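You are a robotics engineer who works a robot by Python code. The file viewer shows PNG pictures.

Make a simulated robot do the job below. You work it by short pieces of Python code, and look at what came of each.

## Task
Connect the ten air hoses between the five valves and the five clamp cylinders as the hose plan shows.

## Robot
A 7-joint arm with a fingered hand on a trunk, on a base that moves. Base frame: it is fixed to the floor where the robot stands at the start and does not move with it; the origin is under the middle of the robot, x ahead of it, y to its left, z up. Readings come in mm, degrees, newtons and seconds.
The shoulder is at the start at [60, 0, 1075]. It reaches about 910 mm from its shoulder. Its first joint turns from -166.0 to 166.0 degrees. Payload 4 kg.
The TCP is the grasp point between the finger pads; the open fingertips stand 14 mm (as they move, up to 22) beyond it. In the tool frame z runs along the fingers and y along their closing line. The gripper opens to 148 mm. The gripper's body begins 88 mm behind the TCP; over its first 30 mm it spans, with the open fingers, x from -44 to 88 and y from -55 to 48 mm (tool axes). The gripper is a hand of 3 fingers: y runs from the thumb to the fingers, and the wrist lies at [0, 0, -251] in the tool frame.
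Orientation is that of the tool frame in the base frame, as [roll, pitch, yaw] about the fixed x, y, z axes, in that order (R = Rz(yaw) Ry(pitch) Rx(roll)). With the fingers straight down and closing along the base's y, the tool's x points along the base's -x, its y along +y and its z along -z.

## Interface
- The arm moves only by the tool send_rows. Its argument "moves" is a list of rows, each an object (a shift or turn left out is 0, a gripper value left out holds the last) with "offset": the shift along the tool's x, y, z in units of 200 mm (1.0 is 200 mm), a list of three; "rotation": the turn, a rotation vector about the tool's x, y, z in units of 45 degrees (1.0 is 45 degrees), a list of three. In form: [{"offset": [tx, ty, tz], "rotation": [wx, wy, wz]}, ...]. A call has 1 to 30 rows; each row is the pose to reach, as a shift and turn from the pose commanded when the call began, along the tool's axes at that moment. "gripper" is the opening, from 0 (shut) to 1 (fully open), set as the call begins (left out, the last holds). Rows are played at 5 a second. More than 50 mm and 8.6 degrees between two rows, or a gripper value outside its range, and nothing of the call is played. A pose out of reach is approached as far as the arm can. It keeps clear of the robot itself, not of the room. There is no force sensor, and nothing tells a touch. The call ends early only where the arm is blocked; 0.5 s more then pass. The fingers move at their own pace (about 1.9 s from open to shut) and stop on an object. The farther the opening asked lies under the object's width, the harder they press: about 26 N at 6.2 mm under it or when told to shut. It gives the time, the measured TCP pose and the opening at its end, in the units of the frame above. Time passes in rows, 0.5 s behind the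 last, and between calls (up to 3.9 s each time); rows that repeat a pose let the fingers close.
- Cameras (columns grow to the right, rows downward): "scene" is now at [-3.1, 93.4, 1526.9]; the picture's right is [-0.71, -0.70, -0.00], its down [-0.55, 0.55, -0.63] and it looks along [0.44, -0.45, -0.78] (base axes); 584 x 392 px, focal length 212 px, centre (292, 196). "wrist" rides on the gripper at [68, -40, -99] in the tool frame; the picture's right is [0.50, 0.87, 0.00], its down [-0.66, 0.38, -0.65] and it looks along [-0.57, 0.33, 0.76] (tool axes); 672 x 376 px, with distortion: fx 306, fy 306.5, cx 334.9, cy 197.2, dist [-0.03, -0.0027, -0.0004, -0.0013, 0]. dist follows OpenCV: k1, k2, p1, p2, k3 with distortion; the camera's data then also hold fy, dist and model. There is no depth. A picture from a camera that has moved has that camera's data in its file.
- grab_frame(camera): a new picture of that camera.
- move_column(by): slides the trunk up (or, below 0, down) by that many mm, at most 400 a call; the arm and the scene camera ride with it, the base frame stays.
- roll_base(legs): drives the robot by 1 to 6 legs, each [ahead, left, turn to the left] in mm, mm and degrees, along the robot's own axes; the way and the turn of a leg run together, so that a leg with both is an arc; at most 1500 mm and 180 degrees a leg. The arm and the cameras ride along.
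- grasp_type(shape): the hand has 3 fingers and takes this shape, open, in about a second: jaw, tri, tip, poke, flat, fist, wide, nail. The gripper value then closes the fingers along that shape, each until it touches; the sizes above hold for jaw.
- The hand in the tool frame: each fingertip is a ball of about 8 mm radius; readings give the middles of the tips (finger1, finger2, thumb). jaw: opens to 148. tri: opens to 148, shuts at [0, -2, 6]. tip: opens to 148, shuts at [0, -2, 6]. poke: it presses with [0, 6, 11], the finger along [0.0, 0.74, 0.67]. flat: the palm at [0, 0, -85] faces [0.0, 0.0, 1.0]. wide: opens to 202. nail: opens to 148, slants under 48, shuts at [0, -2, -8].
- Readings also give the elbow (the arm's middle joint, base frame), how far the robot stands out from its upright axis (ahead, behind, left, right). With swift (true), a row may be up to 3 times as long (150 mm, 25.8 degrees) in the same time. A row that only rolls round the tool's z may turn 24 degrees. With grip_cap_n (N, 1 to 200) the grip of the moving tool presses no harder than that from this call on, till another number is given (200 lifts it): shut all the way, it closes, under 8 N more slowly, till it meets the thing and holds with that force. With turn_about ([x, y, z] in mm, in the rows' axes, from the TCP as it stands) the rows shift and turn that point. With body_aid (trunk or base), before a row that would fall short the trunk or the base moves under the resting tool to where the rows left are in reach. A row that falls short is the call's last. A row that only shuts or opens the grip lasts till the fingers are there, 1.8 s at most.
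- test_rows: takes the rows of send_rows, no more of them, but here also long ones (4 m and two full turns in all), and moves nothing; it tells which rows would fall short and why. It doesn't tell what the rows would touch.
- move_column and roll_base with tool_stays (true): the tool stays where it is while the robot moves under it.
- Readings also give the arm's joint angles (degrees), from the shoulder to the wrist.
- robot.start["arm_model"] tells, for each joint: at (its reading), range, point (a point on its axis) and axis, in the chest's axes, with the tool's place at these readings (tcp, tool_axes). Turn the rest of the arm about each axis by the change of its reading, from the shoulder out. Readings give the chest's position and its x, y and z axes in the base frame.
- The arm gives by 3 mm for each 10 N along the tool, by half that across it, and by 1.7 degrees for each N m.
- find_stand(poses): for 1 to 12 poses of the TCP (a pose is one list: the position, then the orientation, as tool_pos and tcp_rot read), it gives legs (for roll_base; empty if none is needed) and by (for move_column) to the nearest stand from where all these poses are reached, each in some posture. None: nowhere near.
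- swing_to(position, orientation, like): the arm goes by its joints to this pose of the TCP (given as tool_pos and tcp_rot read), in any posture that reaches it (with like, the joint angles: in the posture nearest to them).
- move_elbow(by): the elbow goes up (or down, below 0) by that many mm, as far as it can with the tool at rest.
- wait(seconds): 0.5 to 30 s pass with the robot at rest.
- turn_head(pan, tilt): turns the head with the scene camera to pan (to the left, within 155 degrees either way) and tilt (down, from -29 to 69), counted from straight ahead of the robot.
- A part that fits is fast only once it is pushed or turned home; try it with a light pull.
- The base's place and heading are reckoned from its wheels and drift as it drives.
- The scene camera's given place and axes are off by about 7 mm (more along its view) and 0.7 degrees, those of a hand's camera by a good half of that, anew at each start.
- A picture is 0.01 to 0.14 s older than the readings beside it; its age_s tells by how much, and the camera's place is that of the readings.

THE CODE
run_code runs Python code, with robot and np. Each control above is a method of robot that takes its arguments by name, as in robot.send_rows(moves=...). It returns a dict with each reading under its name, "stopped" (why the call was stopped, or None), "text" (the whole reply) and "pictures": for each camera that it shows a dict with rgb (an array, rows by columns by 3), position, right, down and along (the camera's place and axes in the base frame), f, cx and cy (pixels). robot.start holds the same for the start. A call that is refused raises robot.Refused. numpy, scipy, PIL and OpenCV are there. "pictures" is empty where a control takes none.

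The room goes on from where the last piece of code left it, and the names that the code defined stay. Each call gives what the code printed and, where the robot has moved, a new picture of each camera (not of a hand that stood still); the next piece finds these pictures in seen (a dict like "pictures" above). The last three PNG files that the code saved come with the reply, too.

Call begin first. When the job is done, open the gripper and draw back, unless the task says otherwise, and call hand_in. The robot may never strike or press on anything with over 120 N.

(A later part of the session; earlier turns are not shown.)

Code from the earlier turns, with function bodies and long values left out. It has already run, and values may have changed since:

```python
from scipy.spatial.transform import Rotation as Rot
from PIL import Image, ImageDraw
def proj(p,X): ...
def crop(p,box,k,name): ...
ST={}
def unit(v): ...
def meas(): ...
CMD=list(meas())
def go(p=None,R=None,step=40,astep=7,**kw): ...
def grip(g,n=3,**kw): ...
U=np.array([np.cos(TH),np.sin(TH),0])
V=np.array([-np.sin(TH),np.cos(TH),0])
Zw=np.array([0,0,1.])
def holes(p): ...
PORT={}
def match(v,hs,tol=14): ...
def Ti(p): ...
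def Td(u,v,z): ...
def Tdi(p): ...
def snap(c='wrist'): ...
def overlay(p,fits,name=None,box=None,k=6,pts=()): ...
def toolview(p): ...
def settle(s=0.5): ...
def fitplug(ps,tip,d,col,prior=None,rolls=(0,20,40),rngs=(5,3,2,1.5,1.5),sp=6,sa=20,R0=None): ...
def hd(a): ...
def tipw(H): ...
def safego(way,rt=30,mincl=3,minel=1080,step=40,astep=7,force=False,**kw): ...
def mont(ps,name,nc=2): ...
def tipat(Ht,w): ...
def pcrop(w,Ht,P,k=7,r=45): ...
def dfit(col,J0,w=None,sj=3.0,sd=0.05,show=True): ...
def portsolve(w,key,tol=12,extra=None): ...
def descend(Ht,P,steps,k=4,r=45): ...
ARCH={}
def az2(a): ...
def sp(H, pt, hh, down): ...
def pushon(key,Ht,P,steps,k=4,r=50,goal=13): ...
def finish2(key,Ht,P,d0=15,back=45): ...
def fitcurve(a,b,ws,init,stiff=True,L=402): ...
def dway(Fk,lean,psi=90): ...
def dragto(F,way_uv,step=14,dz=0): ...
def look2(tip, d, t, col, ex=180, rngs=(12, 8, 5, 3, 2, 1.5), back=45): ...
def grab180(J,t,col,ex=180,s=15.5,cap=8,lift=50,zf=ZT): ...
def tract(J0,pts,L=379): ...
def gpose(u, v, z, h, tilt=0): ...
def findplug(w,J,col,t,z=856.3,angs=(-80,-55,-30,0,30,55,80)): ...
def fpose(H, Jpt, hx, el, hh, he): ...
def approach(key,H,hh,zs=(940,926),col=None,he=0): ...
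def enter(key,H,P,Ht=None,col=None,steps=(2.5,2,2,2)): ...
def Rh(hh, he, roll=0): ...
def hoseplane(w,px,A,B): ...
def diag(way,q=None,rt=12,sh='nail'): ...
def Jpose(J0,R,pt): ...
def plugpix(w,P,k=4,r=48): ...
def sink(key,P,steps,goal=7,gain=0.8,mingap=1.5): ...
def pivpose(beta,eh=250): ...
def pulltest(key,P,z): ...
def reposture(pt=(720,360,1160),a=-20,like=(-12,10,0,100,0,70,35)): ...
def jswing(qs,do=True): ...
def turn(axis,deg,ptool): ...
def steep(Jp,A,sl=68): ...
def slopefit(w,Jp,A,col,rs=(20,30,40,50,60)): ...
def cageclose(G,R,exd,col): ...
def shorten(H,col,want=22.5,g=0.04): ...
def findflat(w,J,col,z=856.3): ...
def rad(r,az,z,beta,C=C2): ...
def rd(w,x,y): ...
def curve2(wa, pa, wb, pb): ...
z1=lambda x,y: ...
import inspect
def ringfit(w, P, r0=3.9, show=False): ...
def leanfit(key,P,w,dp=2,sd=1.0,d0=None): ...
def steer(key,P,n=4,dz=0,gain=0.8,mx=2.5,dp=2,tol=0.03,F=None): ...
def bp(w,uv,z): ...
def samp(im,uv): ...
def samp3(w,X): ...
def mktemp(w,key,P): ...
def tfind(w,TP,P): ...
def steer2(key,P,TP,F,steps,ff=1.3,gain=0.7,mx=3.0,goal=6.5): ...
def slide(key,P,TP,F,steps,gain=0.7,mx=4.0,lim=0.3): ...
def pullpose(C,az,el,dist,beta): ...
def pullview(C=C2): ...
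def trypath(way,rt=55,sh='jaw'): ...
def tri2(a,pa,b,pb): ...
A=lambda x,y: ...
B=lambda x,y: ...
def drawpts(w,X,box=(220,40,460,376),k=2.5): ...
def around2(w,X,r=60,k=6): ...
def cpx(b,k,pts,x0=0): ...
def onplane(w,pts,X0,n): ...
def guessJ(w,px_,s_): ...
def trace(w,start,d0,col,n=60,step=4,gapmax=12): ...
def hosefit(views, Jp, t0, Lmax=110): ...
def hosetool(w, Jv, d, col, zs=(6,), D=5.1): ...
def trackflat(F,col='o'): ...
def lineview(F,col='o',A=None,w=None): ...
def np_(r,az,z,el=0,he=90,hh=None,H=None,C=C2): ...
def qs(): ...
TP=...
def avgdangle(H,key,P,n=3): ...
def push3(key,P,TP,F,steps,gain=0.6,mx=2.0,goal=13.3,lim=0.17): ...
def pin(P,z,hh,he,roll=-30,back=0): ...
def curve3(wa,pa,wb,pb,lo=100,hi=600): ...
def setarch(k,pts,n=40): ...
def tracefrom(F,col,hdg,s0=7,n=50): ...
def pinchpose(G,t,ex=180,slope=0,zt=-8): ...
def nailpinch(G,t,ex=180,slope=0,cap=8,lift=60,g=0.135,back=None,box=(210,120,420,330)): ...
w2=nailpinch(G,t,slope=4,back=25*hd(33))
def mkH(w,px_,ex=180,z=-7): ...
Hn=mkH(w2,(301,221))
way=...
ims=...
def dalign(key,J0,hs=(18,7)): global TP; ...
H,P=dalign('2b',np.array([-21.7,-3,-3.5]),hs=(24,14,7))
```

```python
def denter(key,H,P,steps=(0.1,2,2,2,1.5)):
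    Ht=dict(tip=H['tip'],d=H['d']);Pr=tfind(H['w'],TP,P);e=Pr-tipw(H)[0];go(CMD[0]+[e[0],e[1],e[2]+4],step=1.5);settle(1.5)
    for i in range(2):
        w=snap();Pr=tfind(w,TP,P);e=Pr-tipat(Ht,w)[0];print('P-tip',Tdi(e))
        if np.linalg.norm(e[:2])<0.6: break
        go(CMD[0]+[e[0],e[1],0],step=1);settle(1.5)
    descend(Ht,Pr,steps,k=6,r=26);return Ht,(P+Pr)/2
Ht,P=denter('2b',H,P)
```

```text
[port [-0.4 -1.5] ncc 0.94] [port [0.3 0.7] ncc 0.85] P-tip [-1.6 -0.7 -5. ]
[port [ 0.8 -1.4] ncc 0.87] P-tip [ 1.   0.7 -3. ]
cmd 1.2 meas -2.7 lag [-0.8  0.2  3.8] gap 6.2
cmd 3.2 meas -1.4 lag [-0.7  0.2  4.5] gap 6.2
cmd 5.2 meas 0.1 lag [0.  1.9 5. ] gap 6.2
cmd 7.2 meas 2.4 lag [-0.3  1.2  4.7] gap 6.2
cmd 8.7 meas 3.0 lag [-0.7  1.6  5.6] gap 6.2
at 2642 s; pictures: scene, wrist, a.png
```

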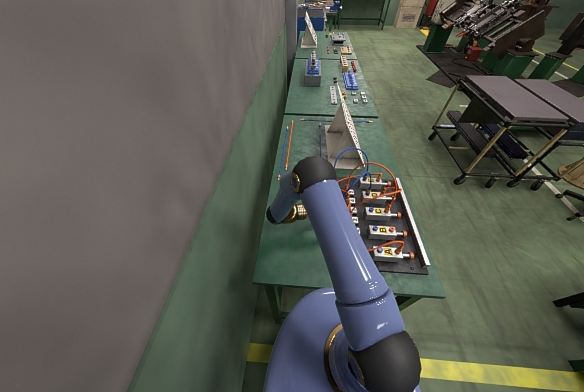

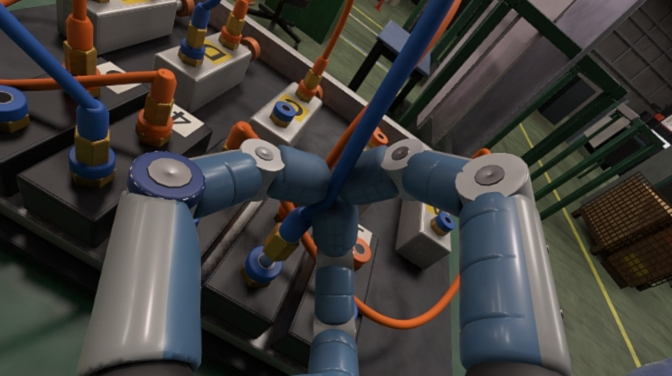

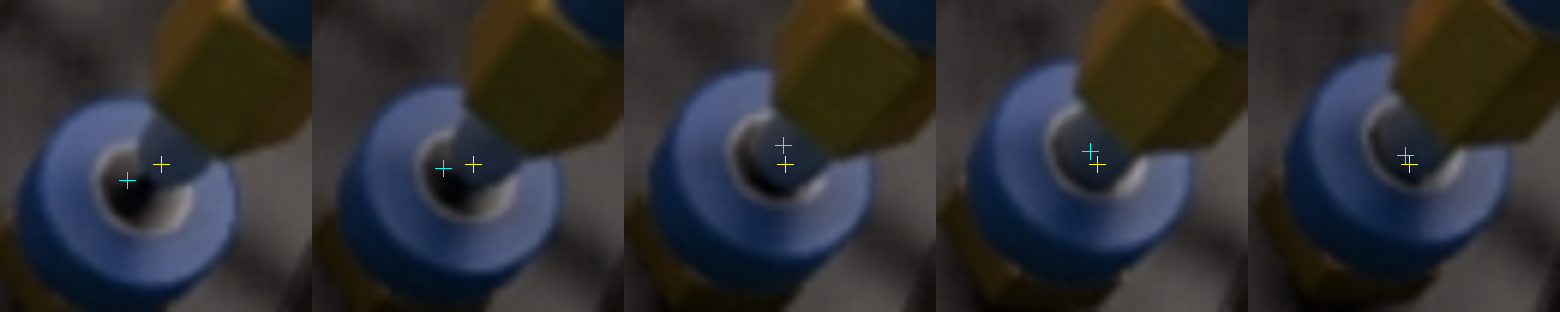

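```python
print(grip(0,n=2,grip_cap_n=12));w=snap();Pr=tfind(w,TP,P);F=leanfit('2b',Pr,w,3,2.5);F=push3('2b',P,TP,F,(2,2,2,2))
```

```text
(5.6, [[8.6, 5.2, -8.4], [-8.8, 6.5, -8.6], [0.2, -9.9, -9.2]])
[port [-0.7 -0.7] ncc 0.71] depth 2.4 lean(top) [-6.1  0.7] score 49.2 58 tcp-P [-6.8  4.6 62.4]
[port [0.9 0. ] ncc 0.73] depth 3.4 lean(top) [-6.  -1.8] score 44.4 50 tcp-P [-5.8  2.1 60.4]
    gap 5.6 lag [-0.1 -0.   5.4]
[port [-0.5 -0.7] ncc 0.74] depth 4.2 lean(top) [-7.1 -4.3] score 43.4 49 tcp-P [-2.4  3.8 59. ]
    gap 5.6 lag [-0.   0.4  6. ]
[port [-0.4 -0. ] ncc 0.75] depth 4.0 lean(top) [-8.7 -4.3] score 39.8 43 tcp-P [-0.7  2.9 56.2]
    gap 5.6 lag [ 0.  -0.9  5.2]
[port [0.6 0.8] ncc 0.75] depth 3.9 lean(top) [-8.  -4.2] score 34.9 37 tcp-P [ 1.3  2.9 53.8]
    gap 5.4 lag [ 1.2 -0.8  4.8]
at 2647 s; pictures: scene, wrist, a.png
```

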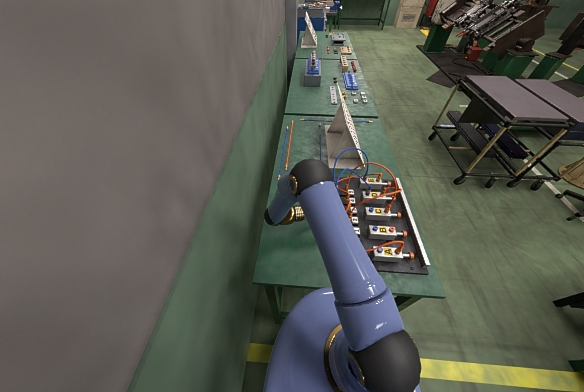

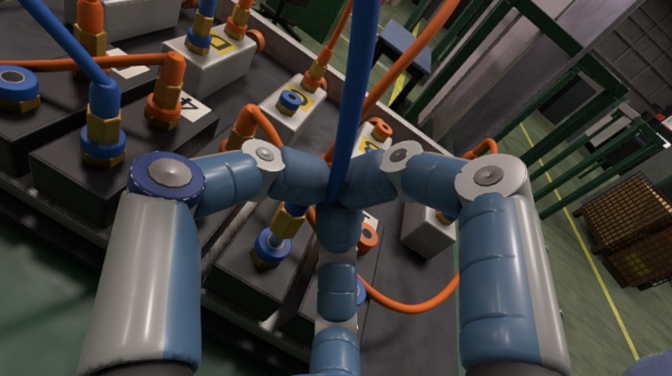

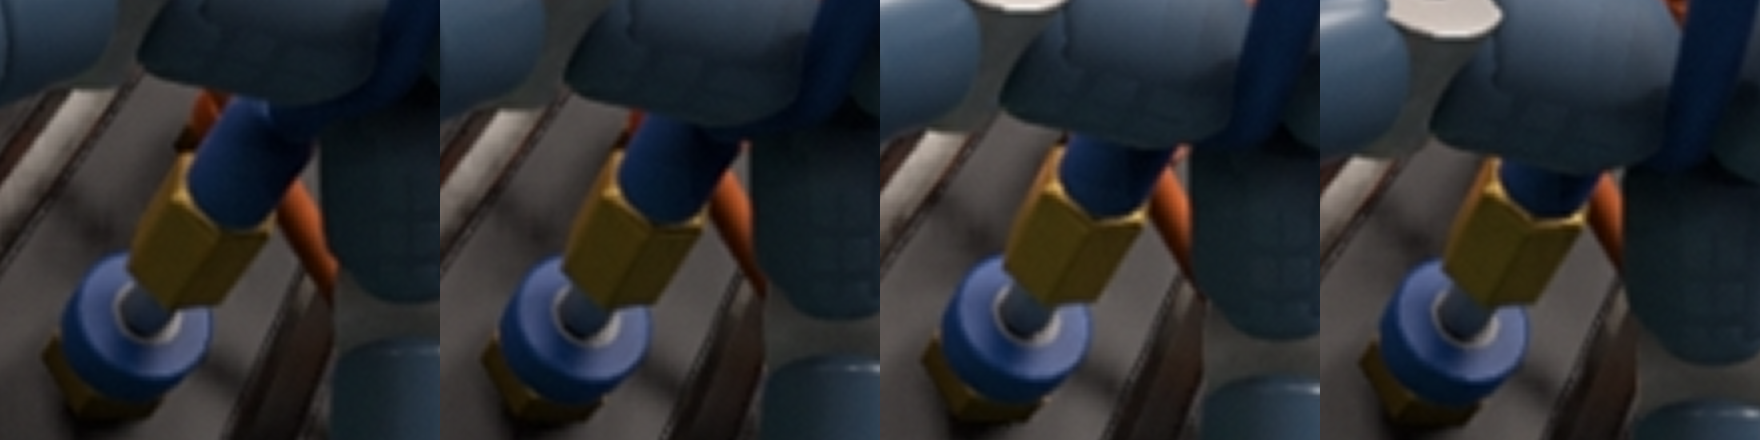

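```python
F=push3('2b',P,TP,F,(-1,-0.5,0,0),gain=0.7,mx=2.5,lim=0.3)
```

```text
[port [-0.5 -1.4] ncc 0.71] depth 3.7 lean(top) [-3.3 -1.5] score 34.1 38 tcp-P [ 2.8  7.  56.3]
    gap 5.4 lag [-0.4 -0.2  6.3]
[port [1.2 0.7] ncc 0.70] depth 3.9 lean(top) [-1.5  0.4] score 36.5 41 tcp-P [ 3.6  5.9 56.2]
    gap 5.4 lag [0.2 0.1 5.7]
[port [1.  0.7] ncc 0.68] depth 4.2 lean(top) [-0.3  0.6] score 32.8 36 tcp-P [ 4.8  6.2 55.6]
    gap 5.5 lag [0.4 0.5 5.1]
[port [0.8 0.6] ncc 0.69] depth 4.4 lean(top) [-0.1  0.7] score 34.9 39 tcp-P [ 5.   6.2 55.5]
    gap 5.5 lag [0.2 0.8 5. ]
at 2650 s; pictures: scene, wrist, a.png
```

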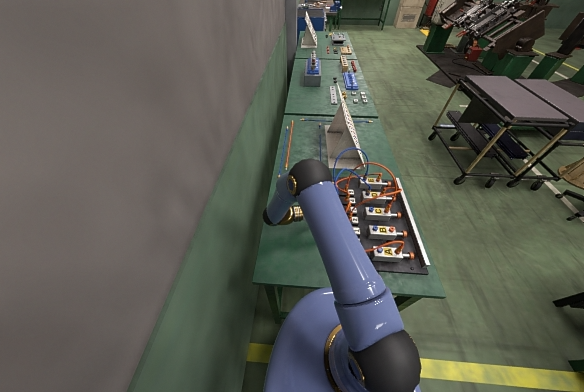

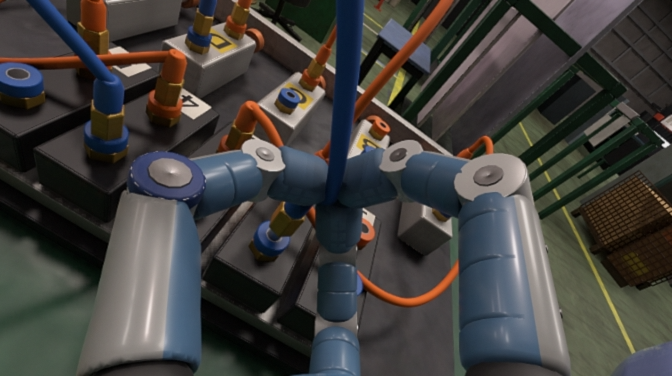

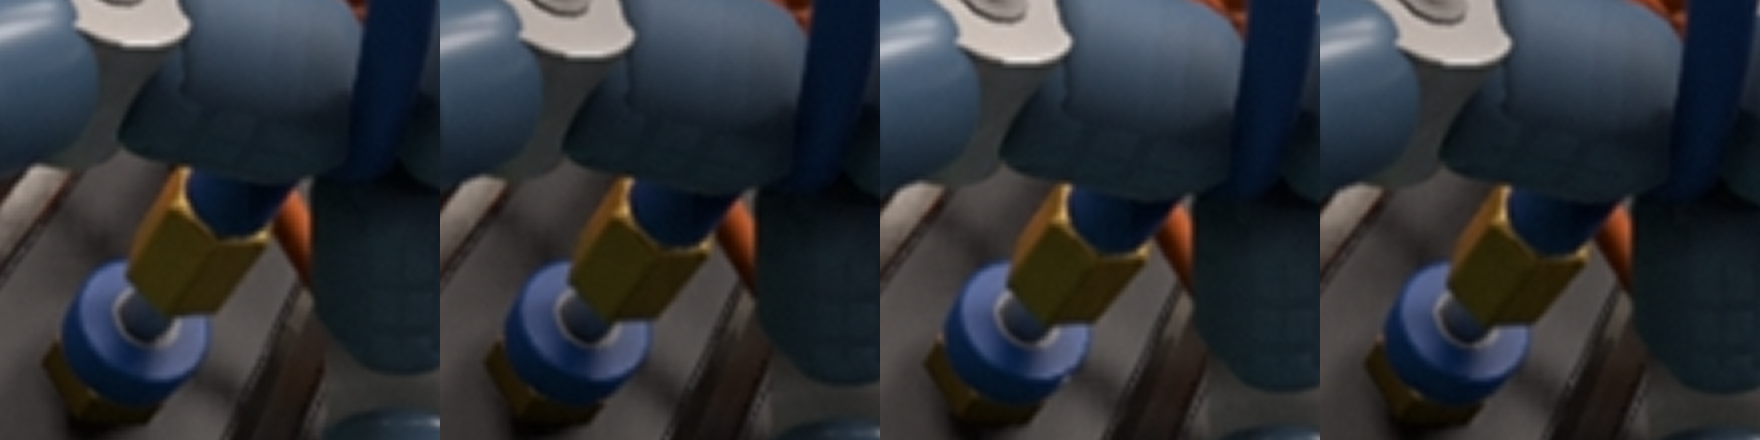

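```python
def pivotabout(X,axis,deg,dz=0):
    Rr=Rot.from_rotvec(unit(axis)*np.radians(deg)).as_matrix();lag=meas()[0]-CMD[0];Xc=X-lag;return (Xc+Rr@(CMD[0]-Xc)-[0,0,dz],Rr@CMD[1])
def stubinfo(F,P):
    p,R=meas();Jw=F['tip']-43.5*F['d'];v=Jw-(p+R@np.array([-3,-3.5,-8.]));print('   stub',Tdi(v),'tool',(v@R).round(1));return Jw,v
Jw,v=stubinfo(F,P);ims=[]
for k in range(3):
    ax=np.cross(unit(v),-Zw);pp=pivotabout(Jw,ax,9,dz=0.7)
    if k==0: diag([pivotabout(Jw,ax,27)],rt=10)
    go(*pp,step=2,astep=2);w=snap();F=leanfit('2b',tfind(w,TP,P),w,F['depth'],3,F['d']);Jw,v=stubinfo(F,P);ims.append(plugpix(w,P+[0,0,12],4,58));print('   gap',ST['finger_gap'])
mont(ims,'a.png',3)
```

```text
stub [-13.7  -4.2 -14. ] tool [-12.8  -0.8  15.4]
[617. 298. 966.] wr [ 824.  348. 1099.] [-11, 48, 20, 106, -73, 80, -117] err 0 (32.9, '1b', 15) [(34, 'Do2o', 3), (42, 'Ao3o', 15)]
[port [-0.5 -0.3] ncc 0.67] depth 4.4 lean(top) [1.5 0.6] score 32.1 37 tcp-P [ 4.1  6.1 56.5]
   stub [-11.8  -4.4 -16.3] tool [-12.8  -1.6  16.1]
   gap 5.5
[port [0.1 0.6] ncc 0.62] depth 5.2 lean(top) [1.1 0.8] score 16.3 18 tcp-P [ 1.1  4.  55.3]
   stub [ -9.5  -2.1 -17.3] tool [-12.1  -0.2  15.7]
   gap 5.5
[port [ 0.2 -0.3] ncc 0.56] depth 4.1 lean(top) [21.5 -8. ] score 8.2 12 tcp-P [-2.8  4.7 55.3]
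   stub [  8.5  -8.9 -21.2] tool [-20.9 -11.3   5.9]
   gap 5.5
at 2654 s; pictures: scene, wrist, a.png
```

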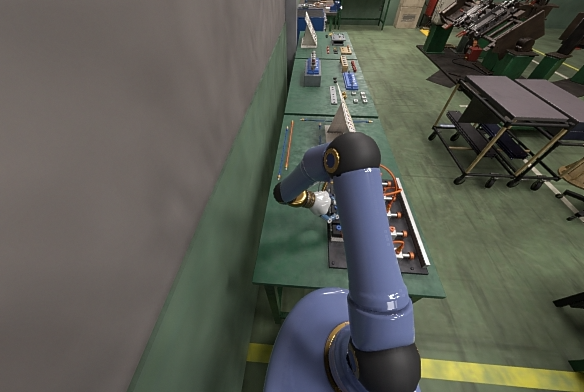

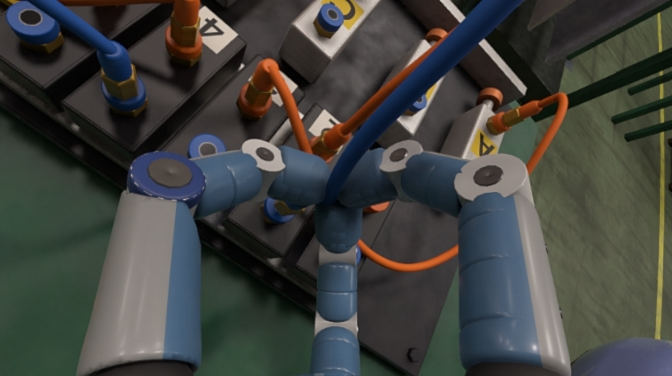

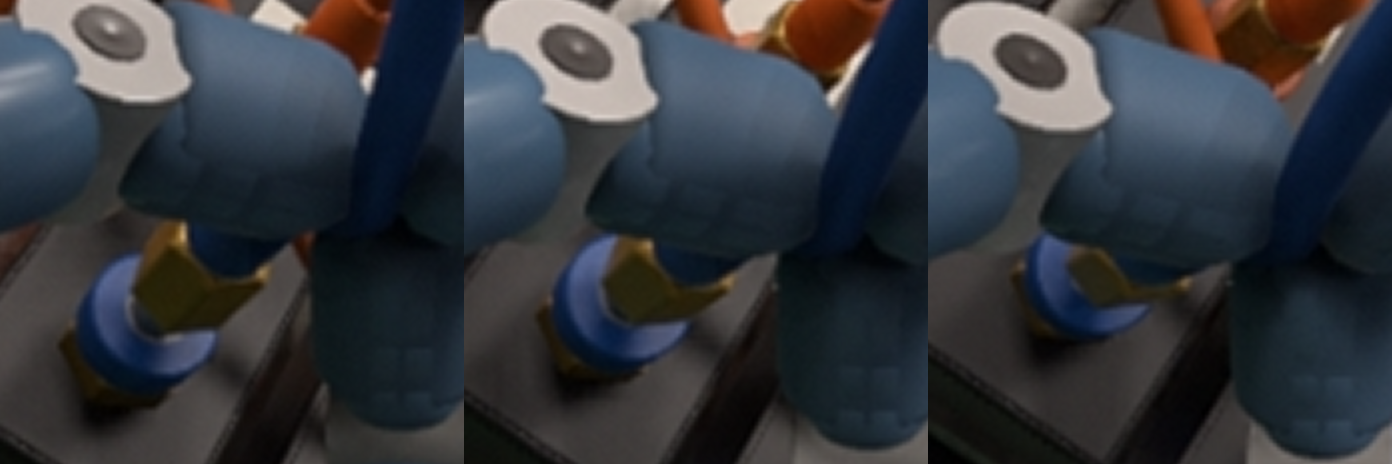

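```python
Jt=np.array([-15.4,-4.1,7.8])
def jinfo():
    p,R=meas();Jw=p+R@Jt;v=Jw-(p+R@np.array([-3,-3.5,-8.]));print('J-P',Tdi(Jw-P),'depth %.1f'%(P[2]+43.5-Jw[2]),'stub',Tdi(v),'lag',Tdi(p-CMD[0]),'gap',ST['finger_gap']);return Jw,v
Jw,v=jinfo();ims=[]
go(*pivotabout(Jw,np.cross(unit(v),-Zw),12,dz=0.3),step=2,astep=2);Jw,v=jinfo();ims.append(plugpix(snap(),P+[0,0,0],4,58))
for k in range(3):
    e=(P-Jw)*[1,1,0]*0.5;go(CMD[0]+e-[0,0,2],step=1.5);Jw,v=jinfo();ims.append(plugpix(snap(),P+[0,0,0],4,58))
mont(ims,'a.png',4)
```

```text
J-P [-0.2  1.3 38. ] depth 5.5 stub [ -6.6  -1.8 -18.9] lag [-0.5  0.7  5.7] gap 5.5
J-P [ 1.8  0.1 37.9] depth 5.6 stub [ -2.7  -0.6 -19.9] lag [ 1.6 -0.6  5.9] gap 5.4
J-P [-0.9  1.2 35.1] depth 8.4 stub [ -2.7  -0.7 -19.9] lag [-0.3  0.7  5.1] gap 5.5
J-P [-0.6  1.2 34.6] depth 8.9 stub [ -2.7  -0.7 -19.9] lag [-0.4  1.3  6.6] gap 5.8
J-P [-0.5  0.7 32.5] depth 11.0 stub [ -2.7  -0.7 -19.9] lag [-0.6  1.4  6.5] gap 5.9
at 2658 s; pictures: scene, wrist, a.png
```

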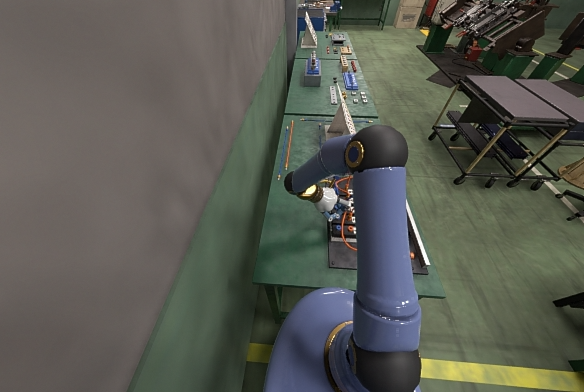

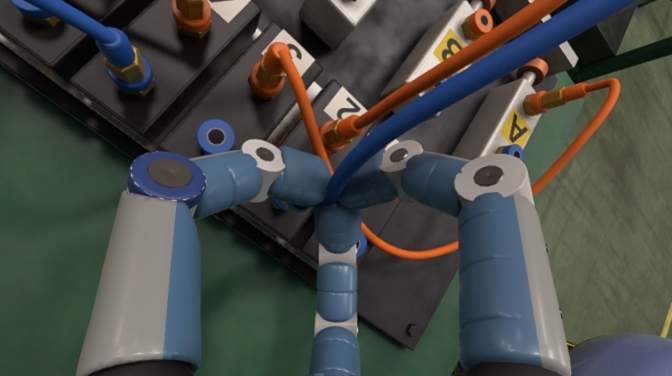

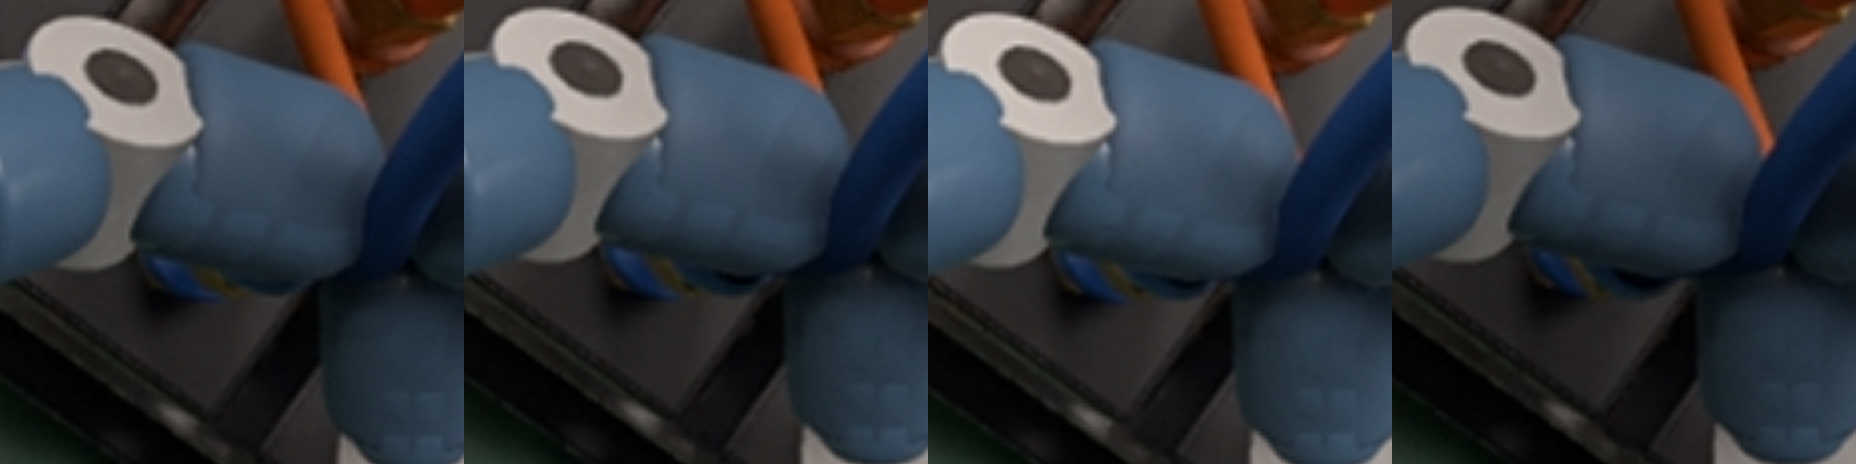

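```python
print(grip(0,n=2,grip_cap_n=15));ims=[]
for k in range(4):
    go(CMD[0]-[0,0,2],step=1.5);Jw,v=jinfo();ims.append(plugpix(snap(),P+[0,0,0],4,58))
    if (meas()[0]-CMD[0])[2]>10.5: break
mont(ims,'a.png',4);print(ST['fingertips'])
```

```text
(5.9, [[8.0, 4.7, -9.8], [-5.5, 6.7, -9.2], [0.2, -9.9, -9.2]])
J-P [-0.7  0.3 31. ] depth 12.5 stub [ -2.7  -0.8 -19.9] lag [-0.8  1.   7. ] gap 5.3
J-P [-0.8  0.1 28.2] depth 15.3 stub [ -2.7  -0.7 -19.9] lag [-0.9  0.7  6.2] gap 5.2
J-P [-1.4  1.3 26.6] depth 16.9 stub [ -2.7  -0.7 -19.9] lag [-1.6  2.   6.6] gap 5.1
J-P [-0.8  0.5 26.2] depth 17.3 stub [ -2.7  -0.7 -19.9] lag [-0.9  1.1  8.2] gap 5.1
[[7.6, 6.1, -10.0], [-5.4, 5.9, -9.9], [-0.1, -9.3, -9.4]]
at 2661 s; pictures: scene, wrist, a.png
```

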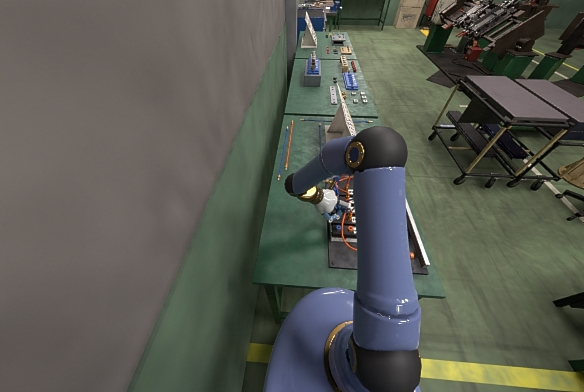

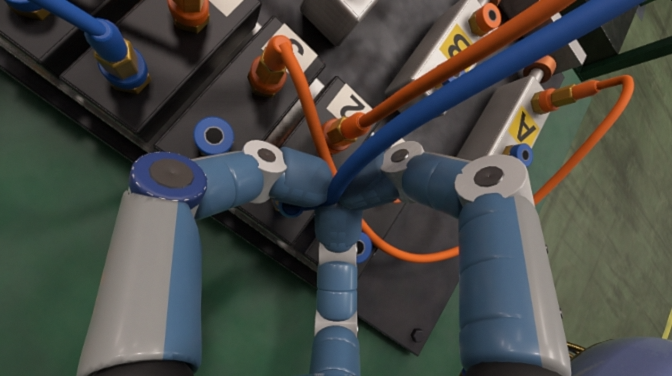

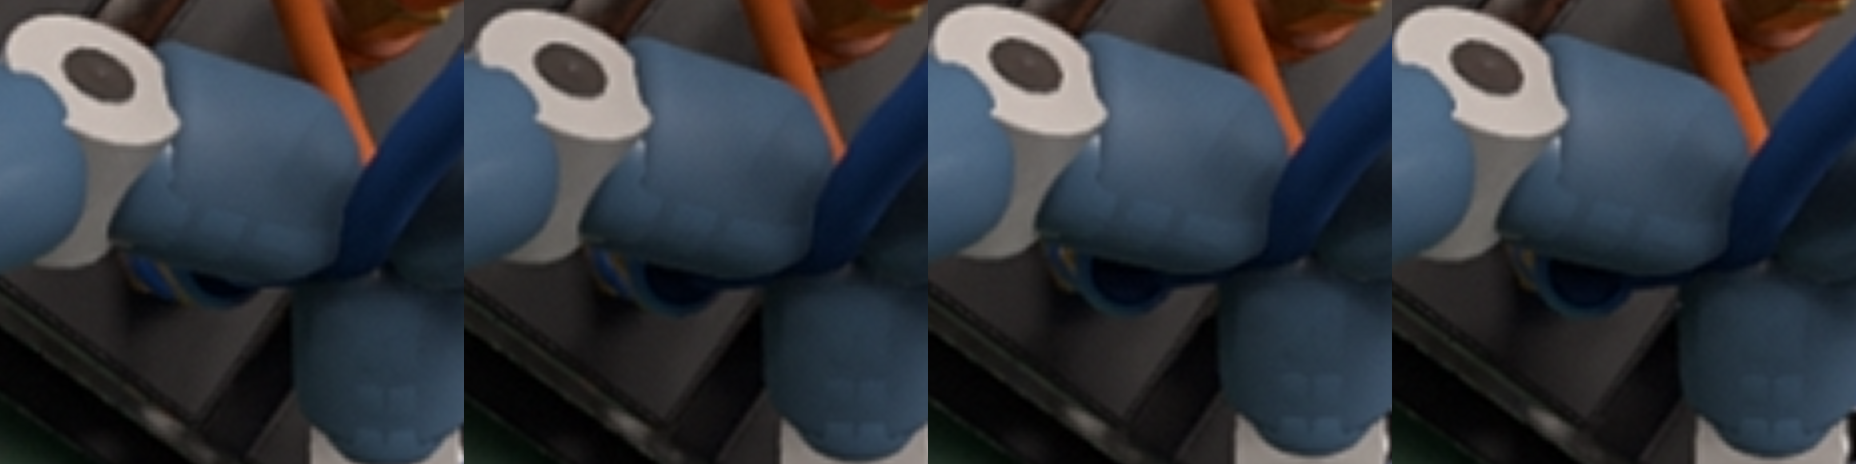

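```python
go(CMD[0]+[0,0,5],step=1.5);Jw,v=jinfo();ims=[plugpix(snap(),P,4,58)];ax=np.cross(hd(14),Zw)
Jw=P+[0,0,35]
for k in range(3):
    go(*pivotabout(Jw,ax,-11),step=2,astep=2.5);w=snap();ims.append(plugpix(w,P,4,58));print(np.degrees(np.arcsin(-CMD[1][2,2])).round(),ST['finger_gap'])
mont(ims,'a.png',4);F=leanfit('2b',P,w,8,5)
```

```text
J-P [-0.8  0.4 27.7] depth 15.8 stub [ -2.7  -0.7 -19.9] lag [-0.9  1.1  4.7] gap 4.7
33.0 4.7
22.0 4.7
11.0 4.7
depth 9.1 lean(top) [10.9 -8.2] score 22.9 25 tcp-P [-0.3  5.4 48.5]
at 2671 s; pictures: scene, wrist, a.png
```

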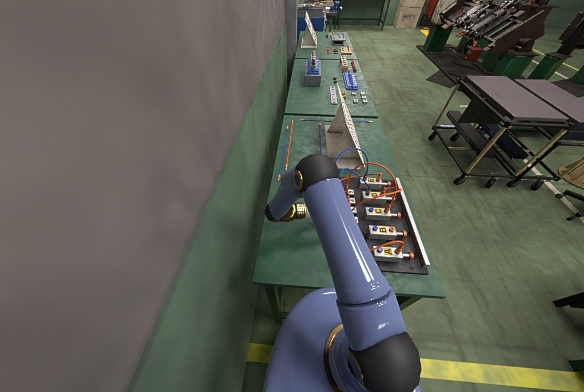

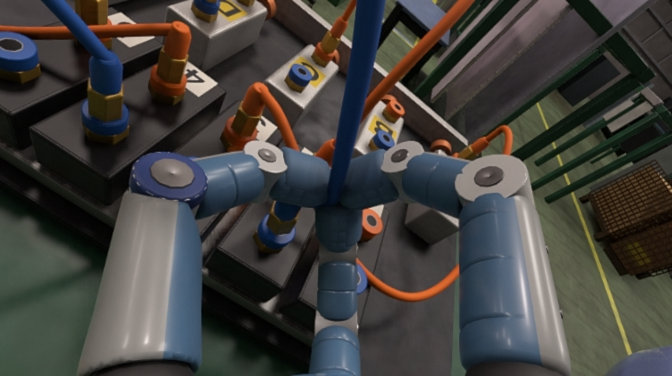

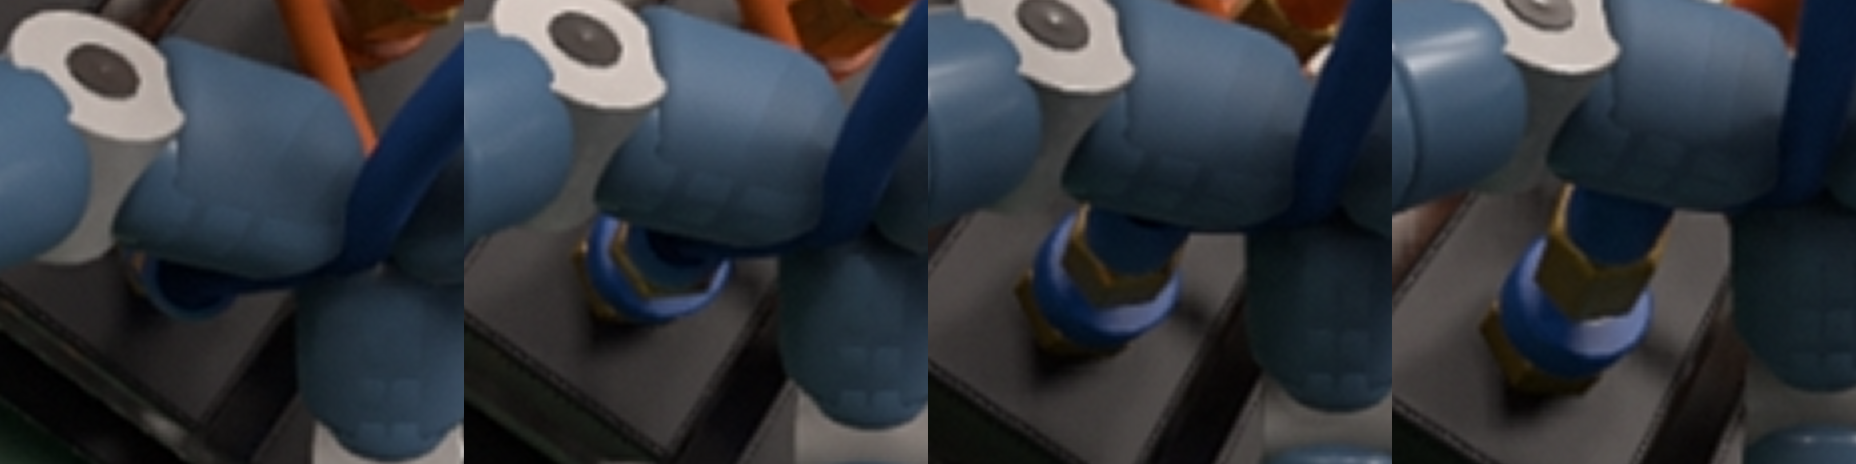

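```python
import inspect
w=snap();s_=snap('scene')
Image.fromarray(w['rgb']).resize((1344,752),Image.BICUBIC).save('b.png')
Image.fromarray(np.array(plugpix(w,P+[0,0,15],7,60))).save('a.png')
print(ST['finger_gap'],Tdi(meas()[0]-P),Tdi(meas()[0]-CMD[0]),Ti(P))
print([ (k,type(v).__name__) for k,v in F.items()])
print(Tdi(w['position']-P))
crop(s_,(150,60,450,300),4,'c.png')
```

```text
4.7 [-0.3  5.4 48.5] [-0.9  2.3  7.6] [618.8 294.7 914.8]
[('tip', 'ndarray'), ('R', 'ndarray'), ('d', 'ndarray'), ('score', 'float64'), ('n', 'int'), ('sd', 'ndarray'), ('depth', 'float64'), ('img', 'ndarray')]
[ 94.6 -14.  134.8]
at 2671 s; pictures: b.png, a.png, c.png
```

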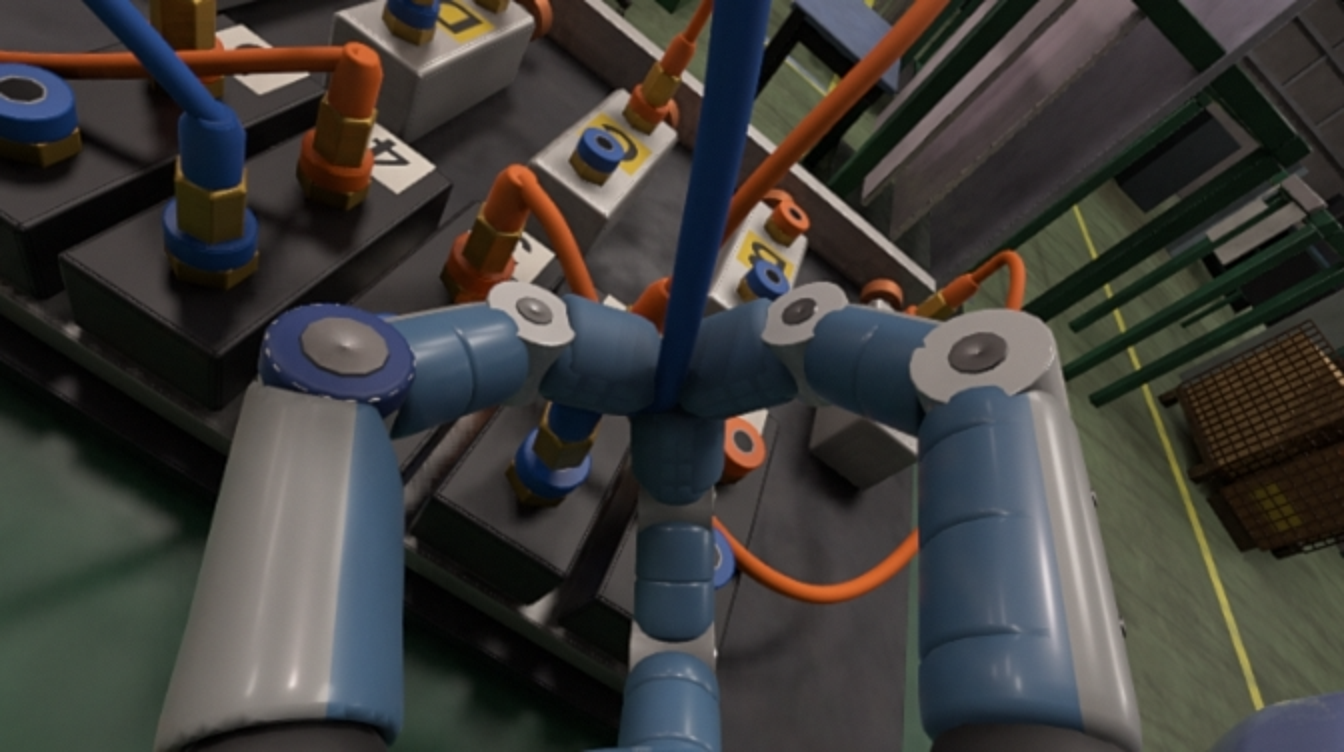

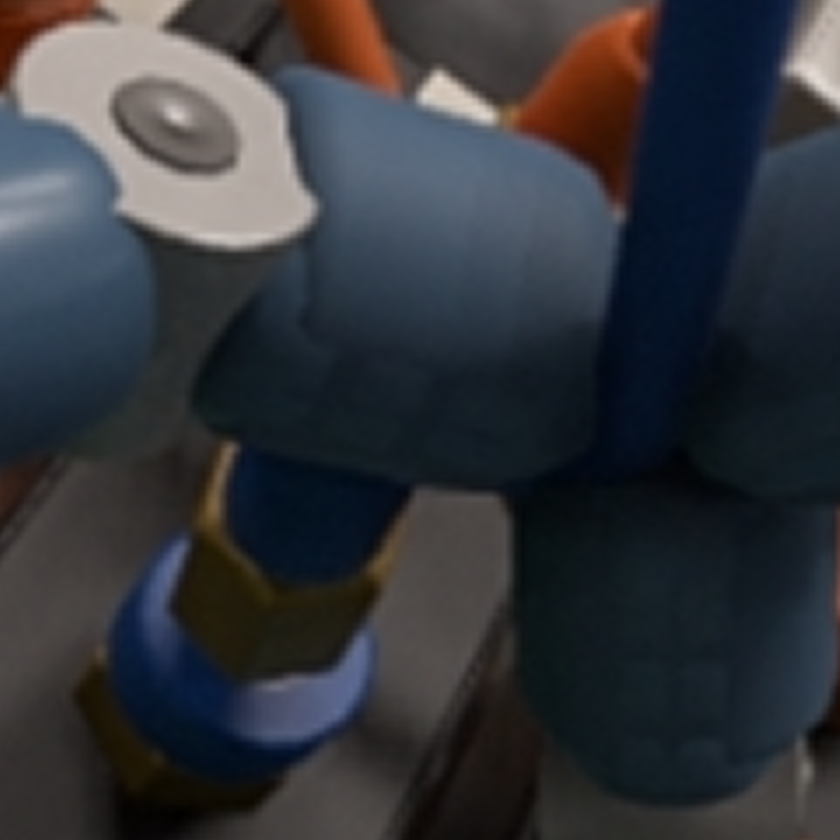

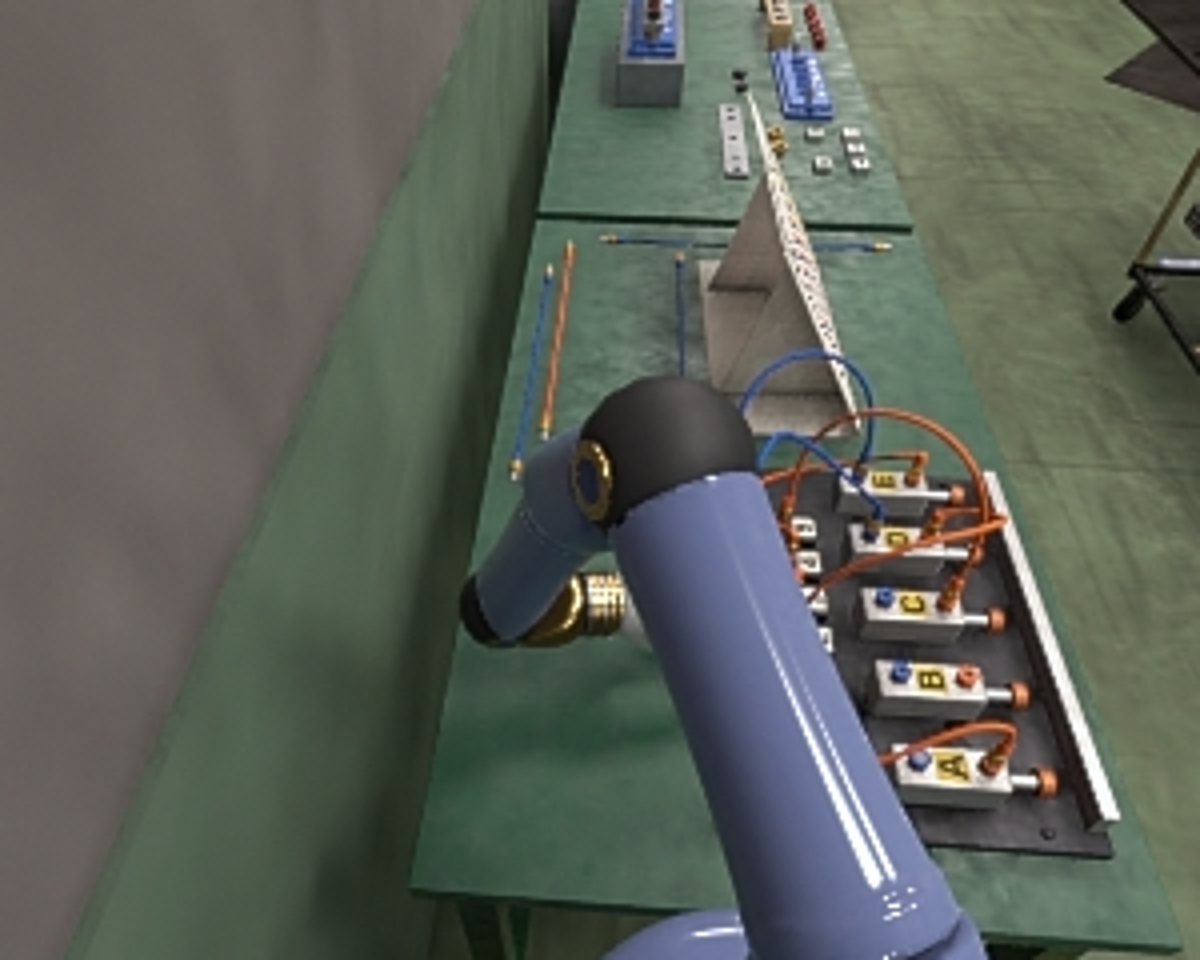

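```python
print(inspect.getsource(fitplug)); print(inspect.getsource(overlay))
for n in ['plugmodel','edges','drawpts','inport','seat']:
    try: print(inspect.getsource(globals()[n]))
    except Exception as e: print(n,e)
Pr=tfind(w,TP,P)
F=leanfit('2b',P,w,8,4,-Zw); Image.fromarray(np.array(F['img'])).save('a.png')
```

```text
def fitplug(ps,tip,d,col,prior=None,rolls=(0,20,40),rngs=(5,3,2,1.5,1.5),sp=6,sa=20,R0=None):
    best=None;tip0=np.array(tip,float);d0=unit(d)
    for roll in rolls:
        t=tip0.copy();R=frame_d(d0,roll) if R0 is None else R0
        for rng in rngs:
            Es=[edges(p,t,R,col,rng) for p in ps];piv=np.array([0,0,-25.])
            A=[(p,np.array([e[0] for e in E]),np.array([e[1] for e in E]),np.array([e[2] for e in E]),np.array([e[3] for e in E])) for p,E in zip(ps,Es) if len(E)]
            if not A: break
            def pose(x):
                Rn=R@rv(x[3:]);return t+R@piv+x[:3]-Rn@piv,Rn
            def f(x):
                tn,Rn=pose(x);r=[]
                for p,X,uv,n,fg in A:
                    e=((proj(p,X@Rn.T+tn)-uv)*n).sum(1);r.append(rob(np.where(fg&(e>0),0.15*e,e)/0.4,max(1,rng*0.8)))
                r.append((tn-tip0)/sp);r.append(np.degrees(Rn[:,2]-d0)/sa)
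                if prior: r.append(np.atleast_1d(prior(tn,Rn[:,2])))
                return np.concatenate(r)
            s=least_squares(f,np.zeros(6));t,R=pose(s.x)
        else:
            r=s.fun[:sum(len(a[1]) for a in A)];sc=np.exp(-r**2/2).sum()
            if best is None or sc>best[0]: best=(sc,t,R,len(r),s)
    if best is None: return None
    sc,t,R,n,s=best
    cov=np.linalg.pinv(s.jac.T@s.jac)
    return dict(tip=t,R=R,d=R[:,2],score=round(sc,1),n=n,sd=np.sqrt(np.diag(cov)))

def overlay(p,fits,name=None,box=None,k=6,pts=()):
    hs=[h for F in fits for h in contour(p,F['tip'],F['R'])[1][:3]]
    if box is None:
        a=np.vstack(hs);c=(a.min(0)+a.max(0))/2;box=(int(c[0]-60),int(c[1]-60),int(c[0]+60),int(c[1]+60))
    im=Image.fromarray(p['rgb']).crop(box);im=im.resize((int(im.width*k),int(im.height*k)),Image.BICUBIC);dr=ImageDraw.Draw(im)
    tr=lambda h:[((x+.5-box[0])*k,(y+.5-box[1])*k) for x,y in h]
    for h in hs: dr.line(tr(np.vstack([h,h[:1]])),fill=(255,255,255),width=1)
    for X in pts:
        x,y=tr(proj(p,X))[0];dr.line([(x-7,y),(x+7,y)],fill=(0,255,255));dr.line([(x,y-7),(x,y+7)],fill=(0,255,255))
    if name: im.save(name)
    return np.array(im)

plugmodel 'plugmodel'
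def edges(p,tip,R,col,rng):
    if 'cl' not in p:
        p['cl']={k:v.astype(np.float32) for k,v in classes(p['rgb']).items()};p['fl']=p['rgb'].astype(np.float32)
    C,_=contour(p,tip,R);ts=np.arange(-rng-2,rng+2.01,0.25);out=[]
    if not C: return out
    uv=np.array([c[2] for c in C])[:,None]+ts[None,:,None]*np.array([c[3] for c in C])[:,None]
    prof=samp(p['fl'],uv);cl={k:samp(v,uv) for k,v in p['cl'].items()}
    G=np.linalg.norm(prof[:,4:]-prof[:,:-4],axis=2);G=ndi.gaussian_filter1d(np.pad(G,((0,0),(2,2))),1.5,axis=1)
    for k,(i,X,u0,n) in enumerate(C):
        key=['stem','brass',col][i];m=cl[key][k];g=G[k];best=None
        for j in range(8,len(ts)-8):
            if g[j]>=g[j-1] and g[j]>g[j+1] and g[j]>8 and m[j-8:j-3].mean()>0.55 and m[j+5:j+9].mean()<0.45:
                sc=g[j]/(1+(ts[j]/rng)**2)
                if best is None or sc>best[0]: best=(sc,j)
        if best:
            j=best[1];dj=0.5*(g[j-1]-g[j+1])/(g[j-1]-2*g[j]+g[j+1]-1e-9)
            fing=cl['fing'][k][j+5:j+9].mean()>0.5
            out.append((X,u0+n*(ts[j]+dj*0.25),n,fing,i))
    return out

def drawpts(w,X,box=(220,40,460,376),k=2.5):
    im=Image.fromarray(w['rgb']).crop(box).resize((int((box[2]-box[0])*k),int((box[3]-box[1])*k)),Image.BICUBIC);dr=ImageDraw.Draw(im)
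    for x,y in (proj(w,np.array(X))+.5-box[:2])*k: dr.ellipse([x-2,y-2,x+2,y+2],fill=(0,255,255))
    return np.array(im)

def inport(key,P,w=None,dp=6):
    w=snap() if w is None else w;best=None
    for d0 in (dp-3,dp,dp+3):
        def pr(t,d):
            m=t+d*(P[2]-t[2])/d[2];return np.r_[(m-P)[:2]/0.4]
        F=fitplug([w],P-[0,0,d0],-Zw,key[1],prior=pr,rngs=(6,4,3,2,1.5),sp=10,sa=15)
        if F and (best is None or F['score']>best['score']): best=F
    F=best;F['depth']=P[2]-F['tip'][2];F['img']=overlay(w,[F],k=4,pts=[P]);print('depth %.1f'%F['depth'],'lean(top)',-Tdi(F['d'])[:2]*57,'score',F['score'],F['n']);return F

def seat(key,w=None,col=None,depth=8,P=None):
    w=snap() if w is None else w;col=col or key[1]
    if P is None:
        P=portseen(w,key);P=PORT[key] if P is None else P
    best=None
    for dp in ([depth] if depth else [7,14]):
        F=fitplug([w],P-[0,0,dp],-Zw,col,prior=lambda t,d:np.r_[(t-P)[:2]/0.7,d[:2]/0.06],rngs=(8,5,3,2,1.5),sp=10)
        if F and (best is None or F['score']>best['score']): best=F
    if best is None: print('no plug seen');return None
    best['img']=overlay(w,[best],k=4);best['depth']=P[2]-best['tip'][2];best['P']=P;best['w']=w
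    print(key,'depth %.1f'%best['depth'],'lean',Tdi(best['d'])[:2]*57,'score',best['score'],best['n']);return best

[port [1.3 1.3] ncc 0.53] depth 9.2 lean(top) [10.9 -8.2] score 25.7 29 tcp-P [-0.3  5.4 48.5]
at 2671 s; pictures: a.png
```

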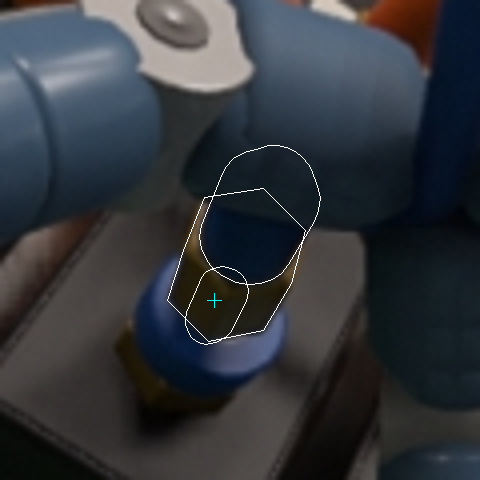

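```python
ims=[]
for Pq in (P,Pr):
    F=leanfit('2b',Pq,w,8,4,-Zw)
    th=np.linspace(0,2*np.pi,40)
    X=[Pq+r*(np.cos(a)*U+np.sin(a)*V)+[0,0,z] for a in th for r,z in ((10,-0.5),(10,-6))]
    c=proj(w,Pq[None])[0].astype(int)
    ims.append(drawpts(w,X,(c[0]-40,c[1]-50,c[0]+40,c[1]+30),7))
mont(ims,'a.png',2)
```

```text
depth 9.2 lean(top) [10.9 -8.2] score 25.7 29 tcp-P [-0.3  5.4 48.5]
depth 6.9 lean(top) [11.1 -8.8] score 26.9 29 tcp-P [-1.6  4.1 48.5]
at 2671 s; pictures: a.png
```

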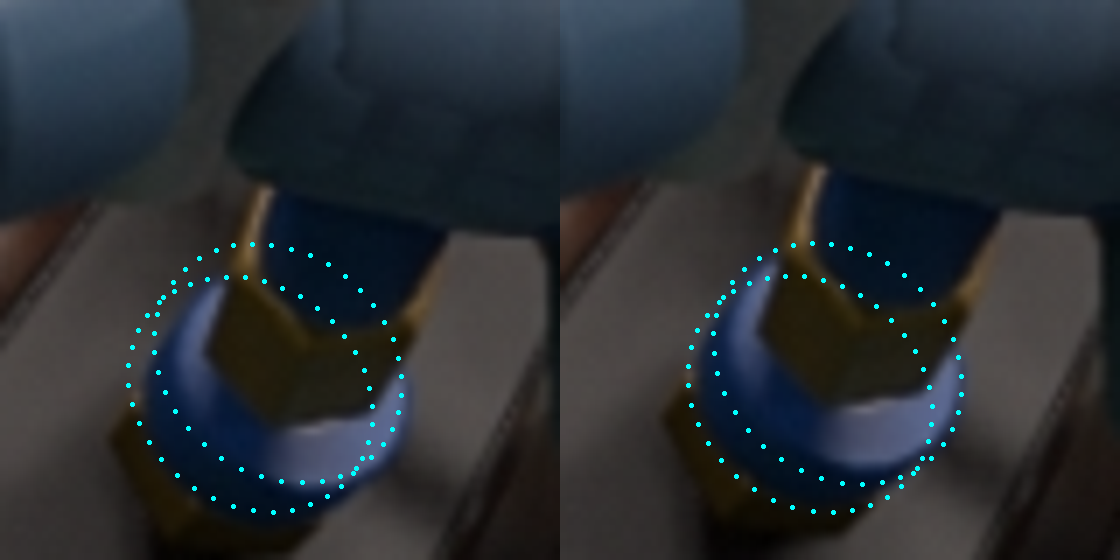

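```python
P=Pr.copy()
def steer(key,P,F,steps,gain=0.6,mx=2.0):
    ims=[]
    for dz in steps:
        e=F['d']*[1,1,0]*44*gain;m=np.linalg.norm(e);e=e*min(1,mx/max(m,1e-6))
        go(CMD[0]+e-[0,0,dz],step=1.5);w=snap();Pq=tfind(w,TP,P);Pq=P+np.clip(Pq-P,-1,1);F=leanfit(key,Pq,w,F['depth'],3,F['d']);ims.append(plugpix(w,P+[0,0,5],4,55));print('    gap',ST['finger_gap'],'lag',Tdi(meas()[0]-CMD[0]))
        if F['depth']>13.3: break
    mont(ims[-4:],'a.png',min(4,len(ims)));return F
F=steer('2b',P,F,(-0.5,-0.5,0))
```

```text
[port [-2.3 -1.7] ncc 0.51] depth 6.4 lean(top) [ 7.8 -9.7] score 20.0 22 tcp-P [-1.2  4.7 49.7]
    gap 4.7 lag [0.3 0.5 8.3]
[port [-0.8 -0.8] ncc 0.52] depth 7.0 lean(top) [ 7.4 -8.8] score 20.3 22 tcp-P [-2.2  6.2 49.6]
    gap 4.7 lag [0.5 0.8 7.7]
[port [ 0.5 -1.4] ncc 0.54] depth 7.5 lean(top) [ 6.  -8.6] score 28.2 31 tcp-P [-4.3  7.7 48.7]
    gap 4.7 lag [0.8 0.6 6.8]
at 2673 s; pictures: scene, wrist, a.png
```

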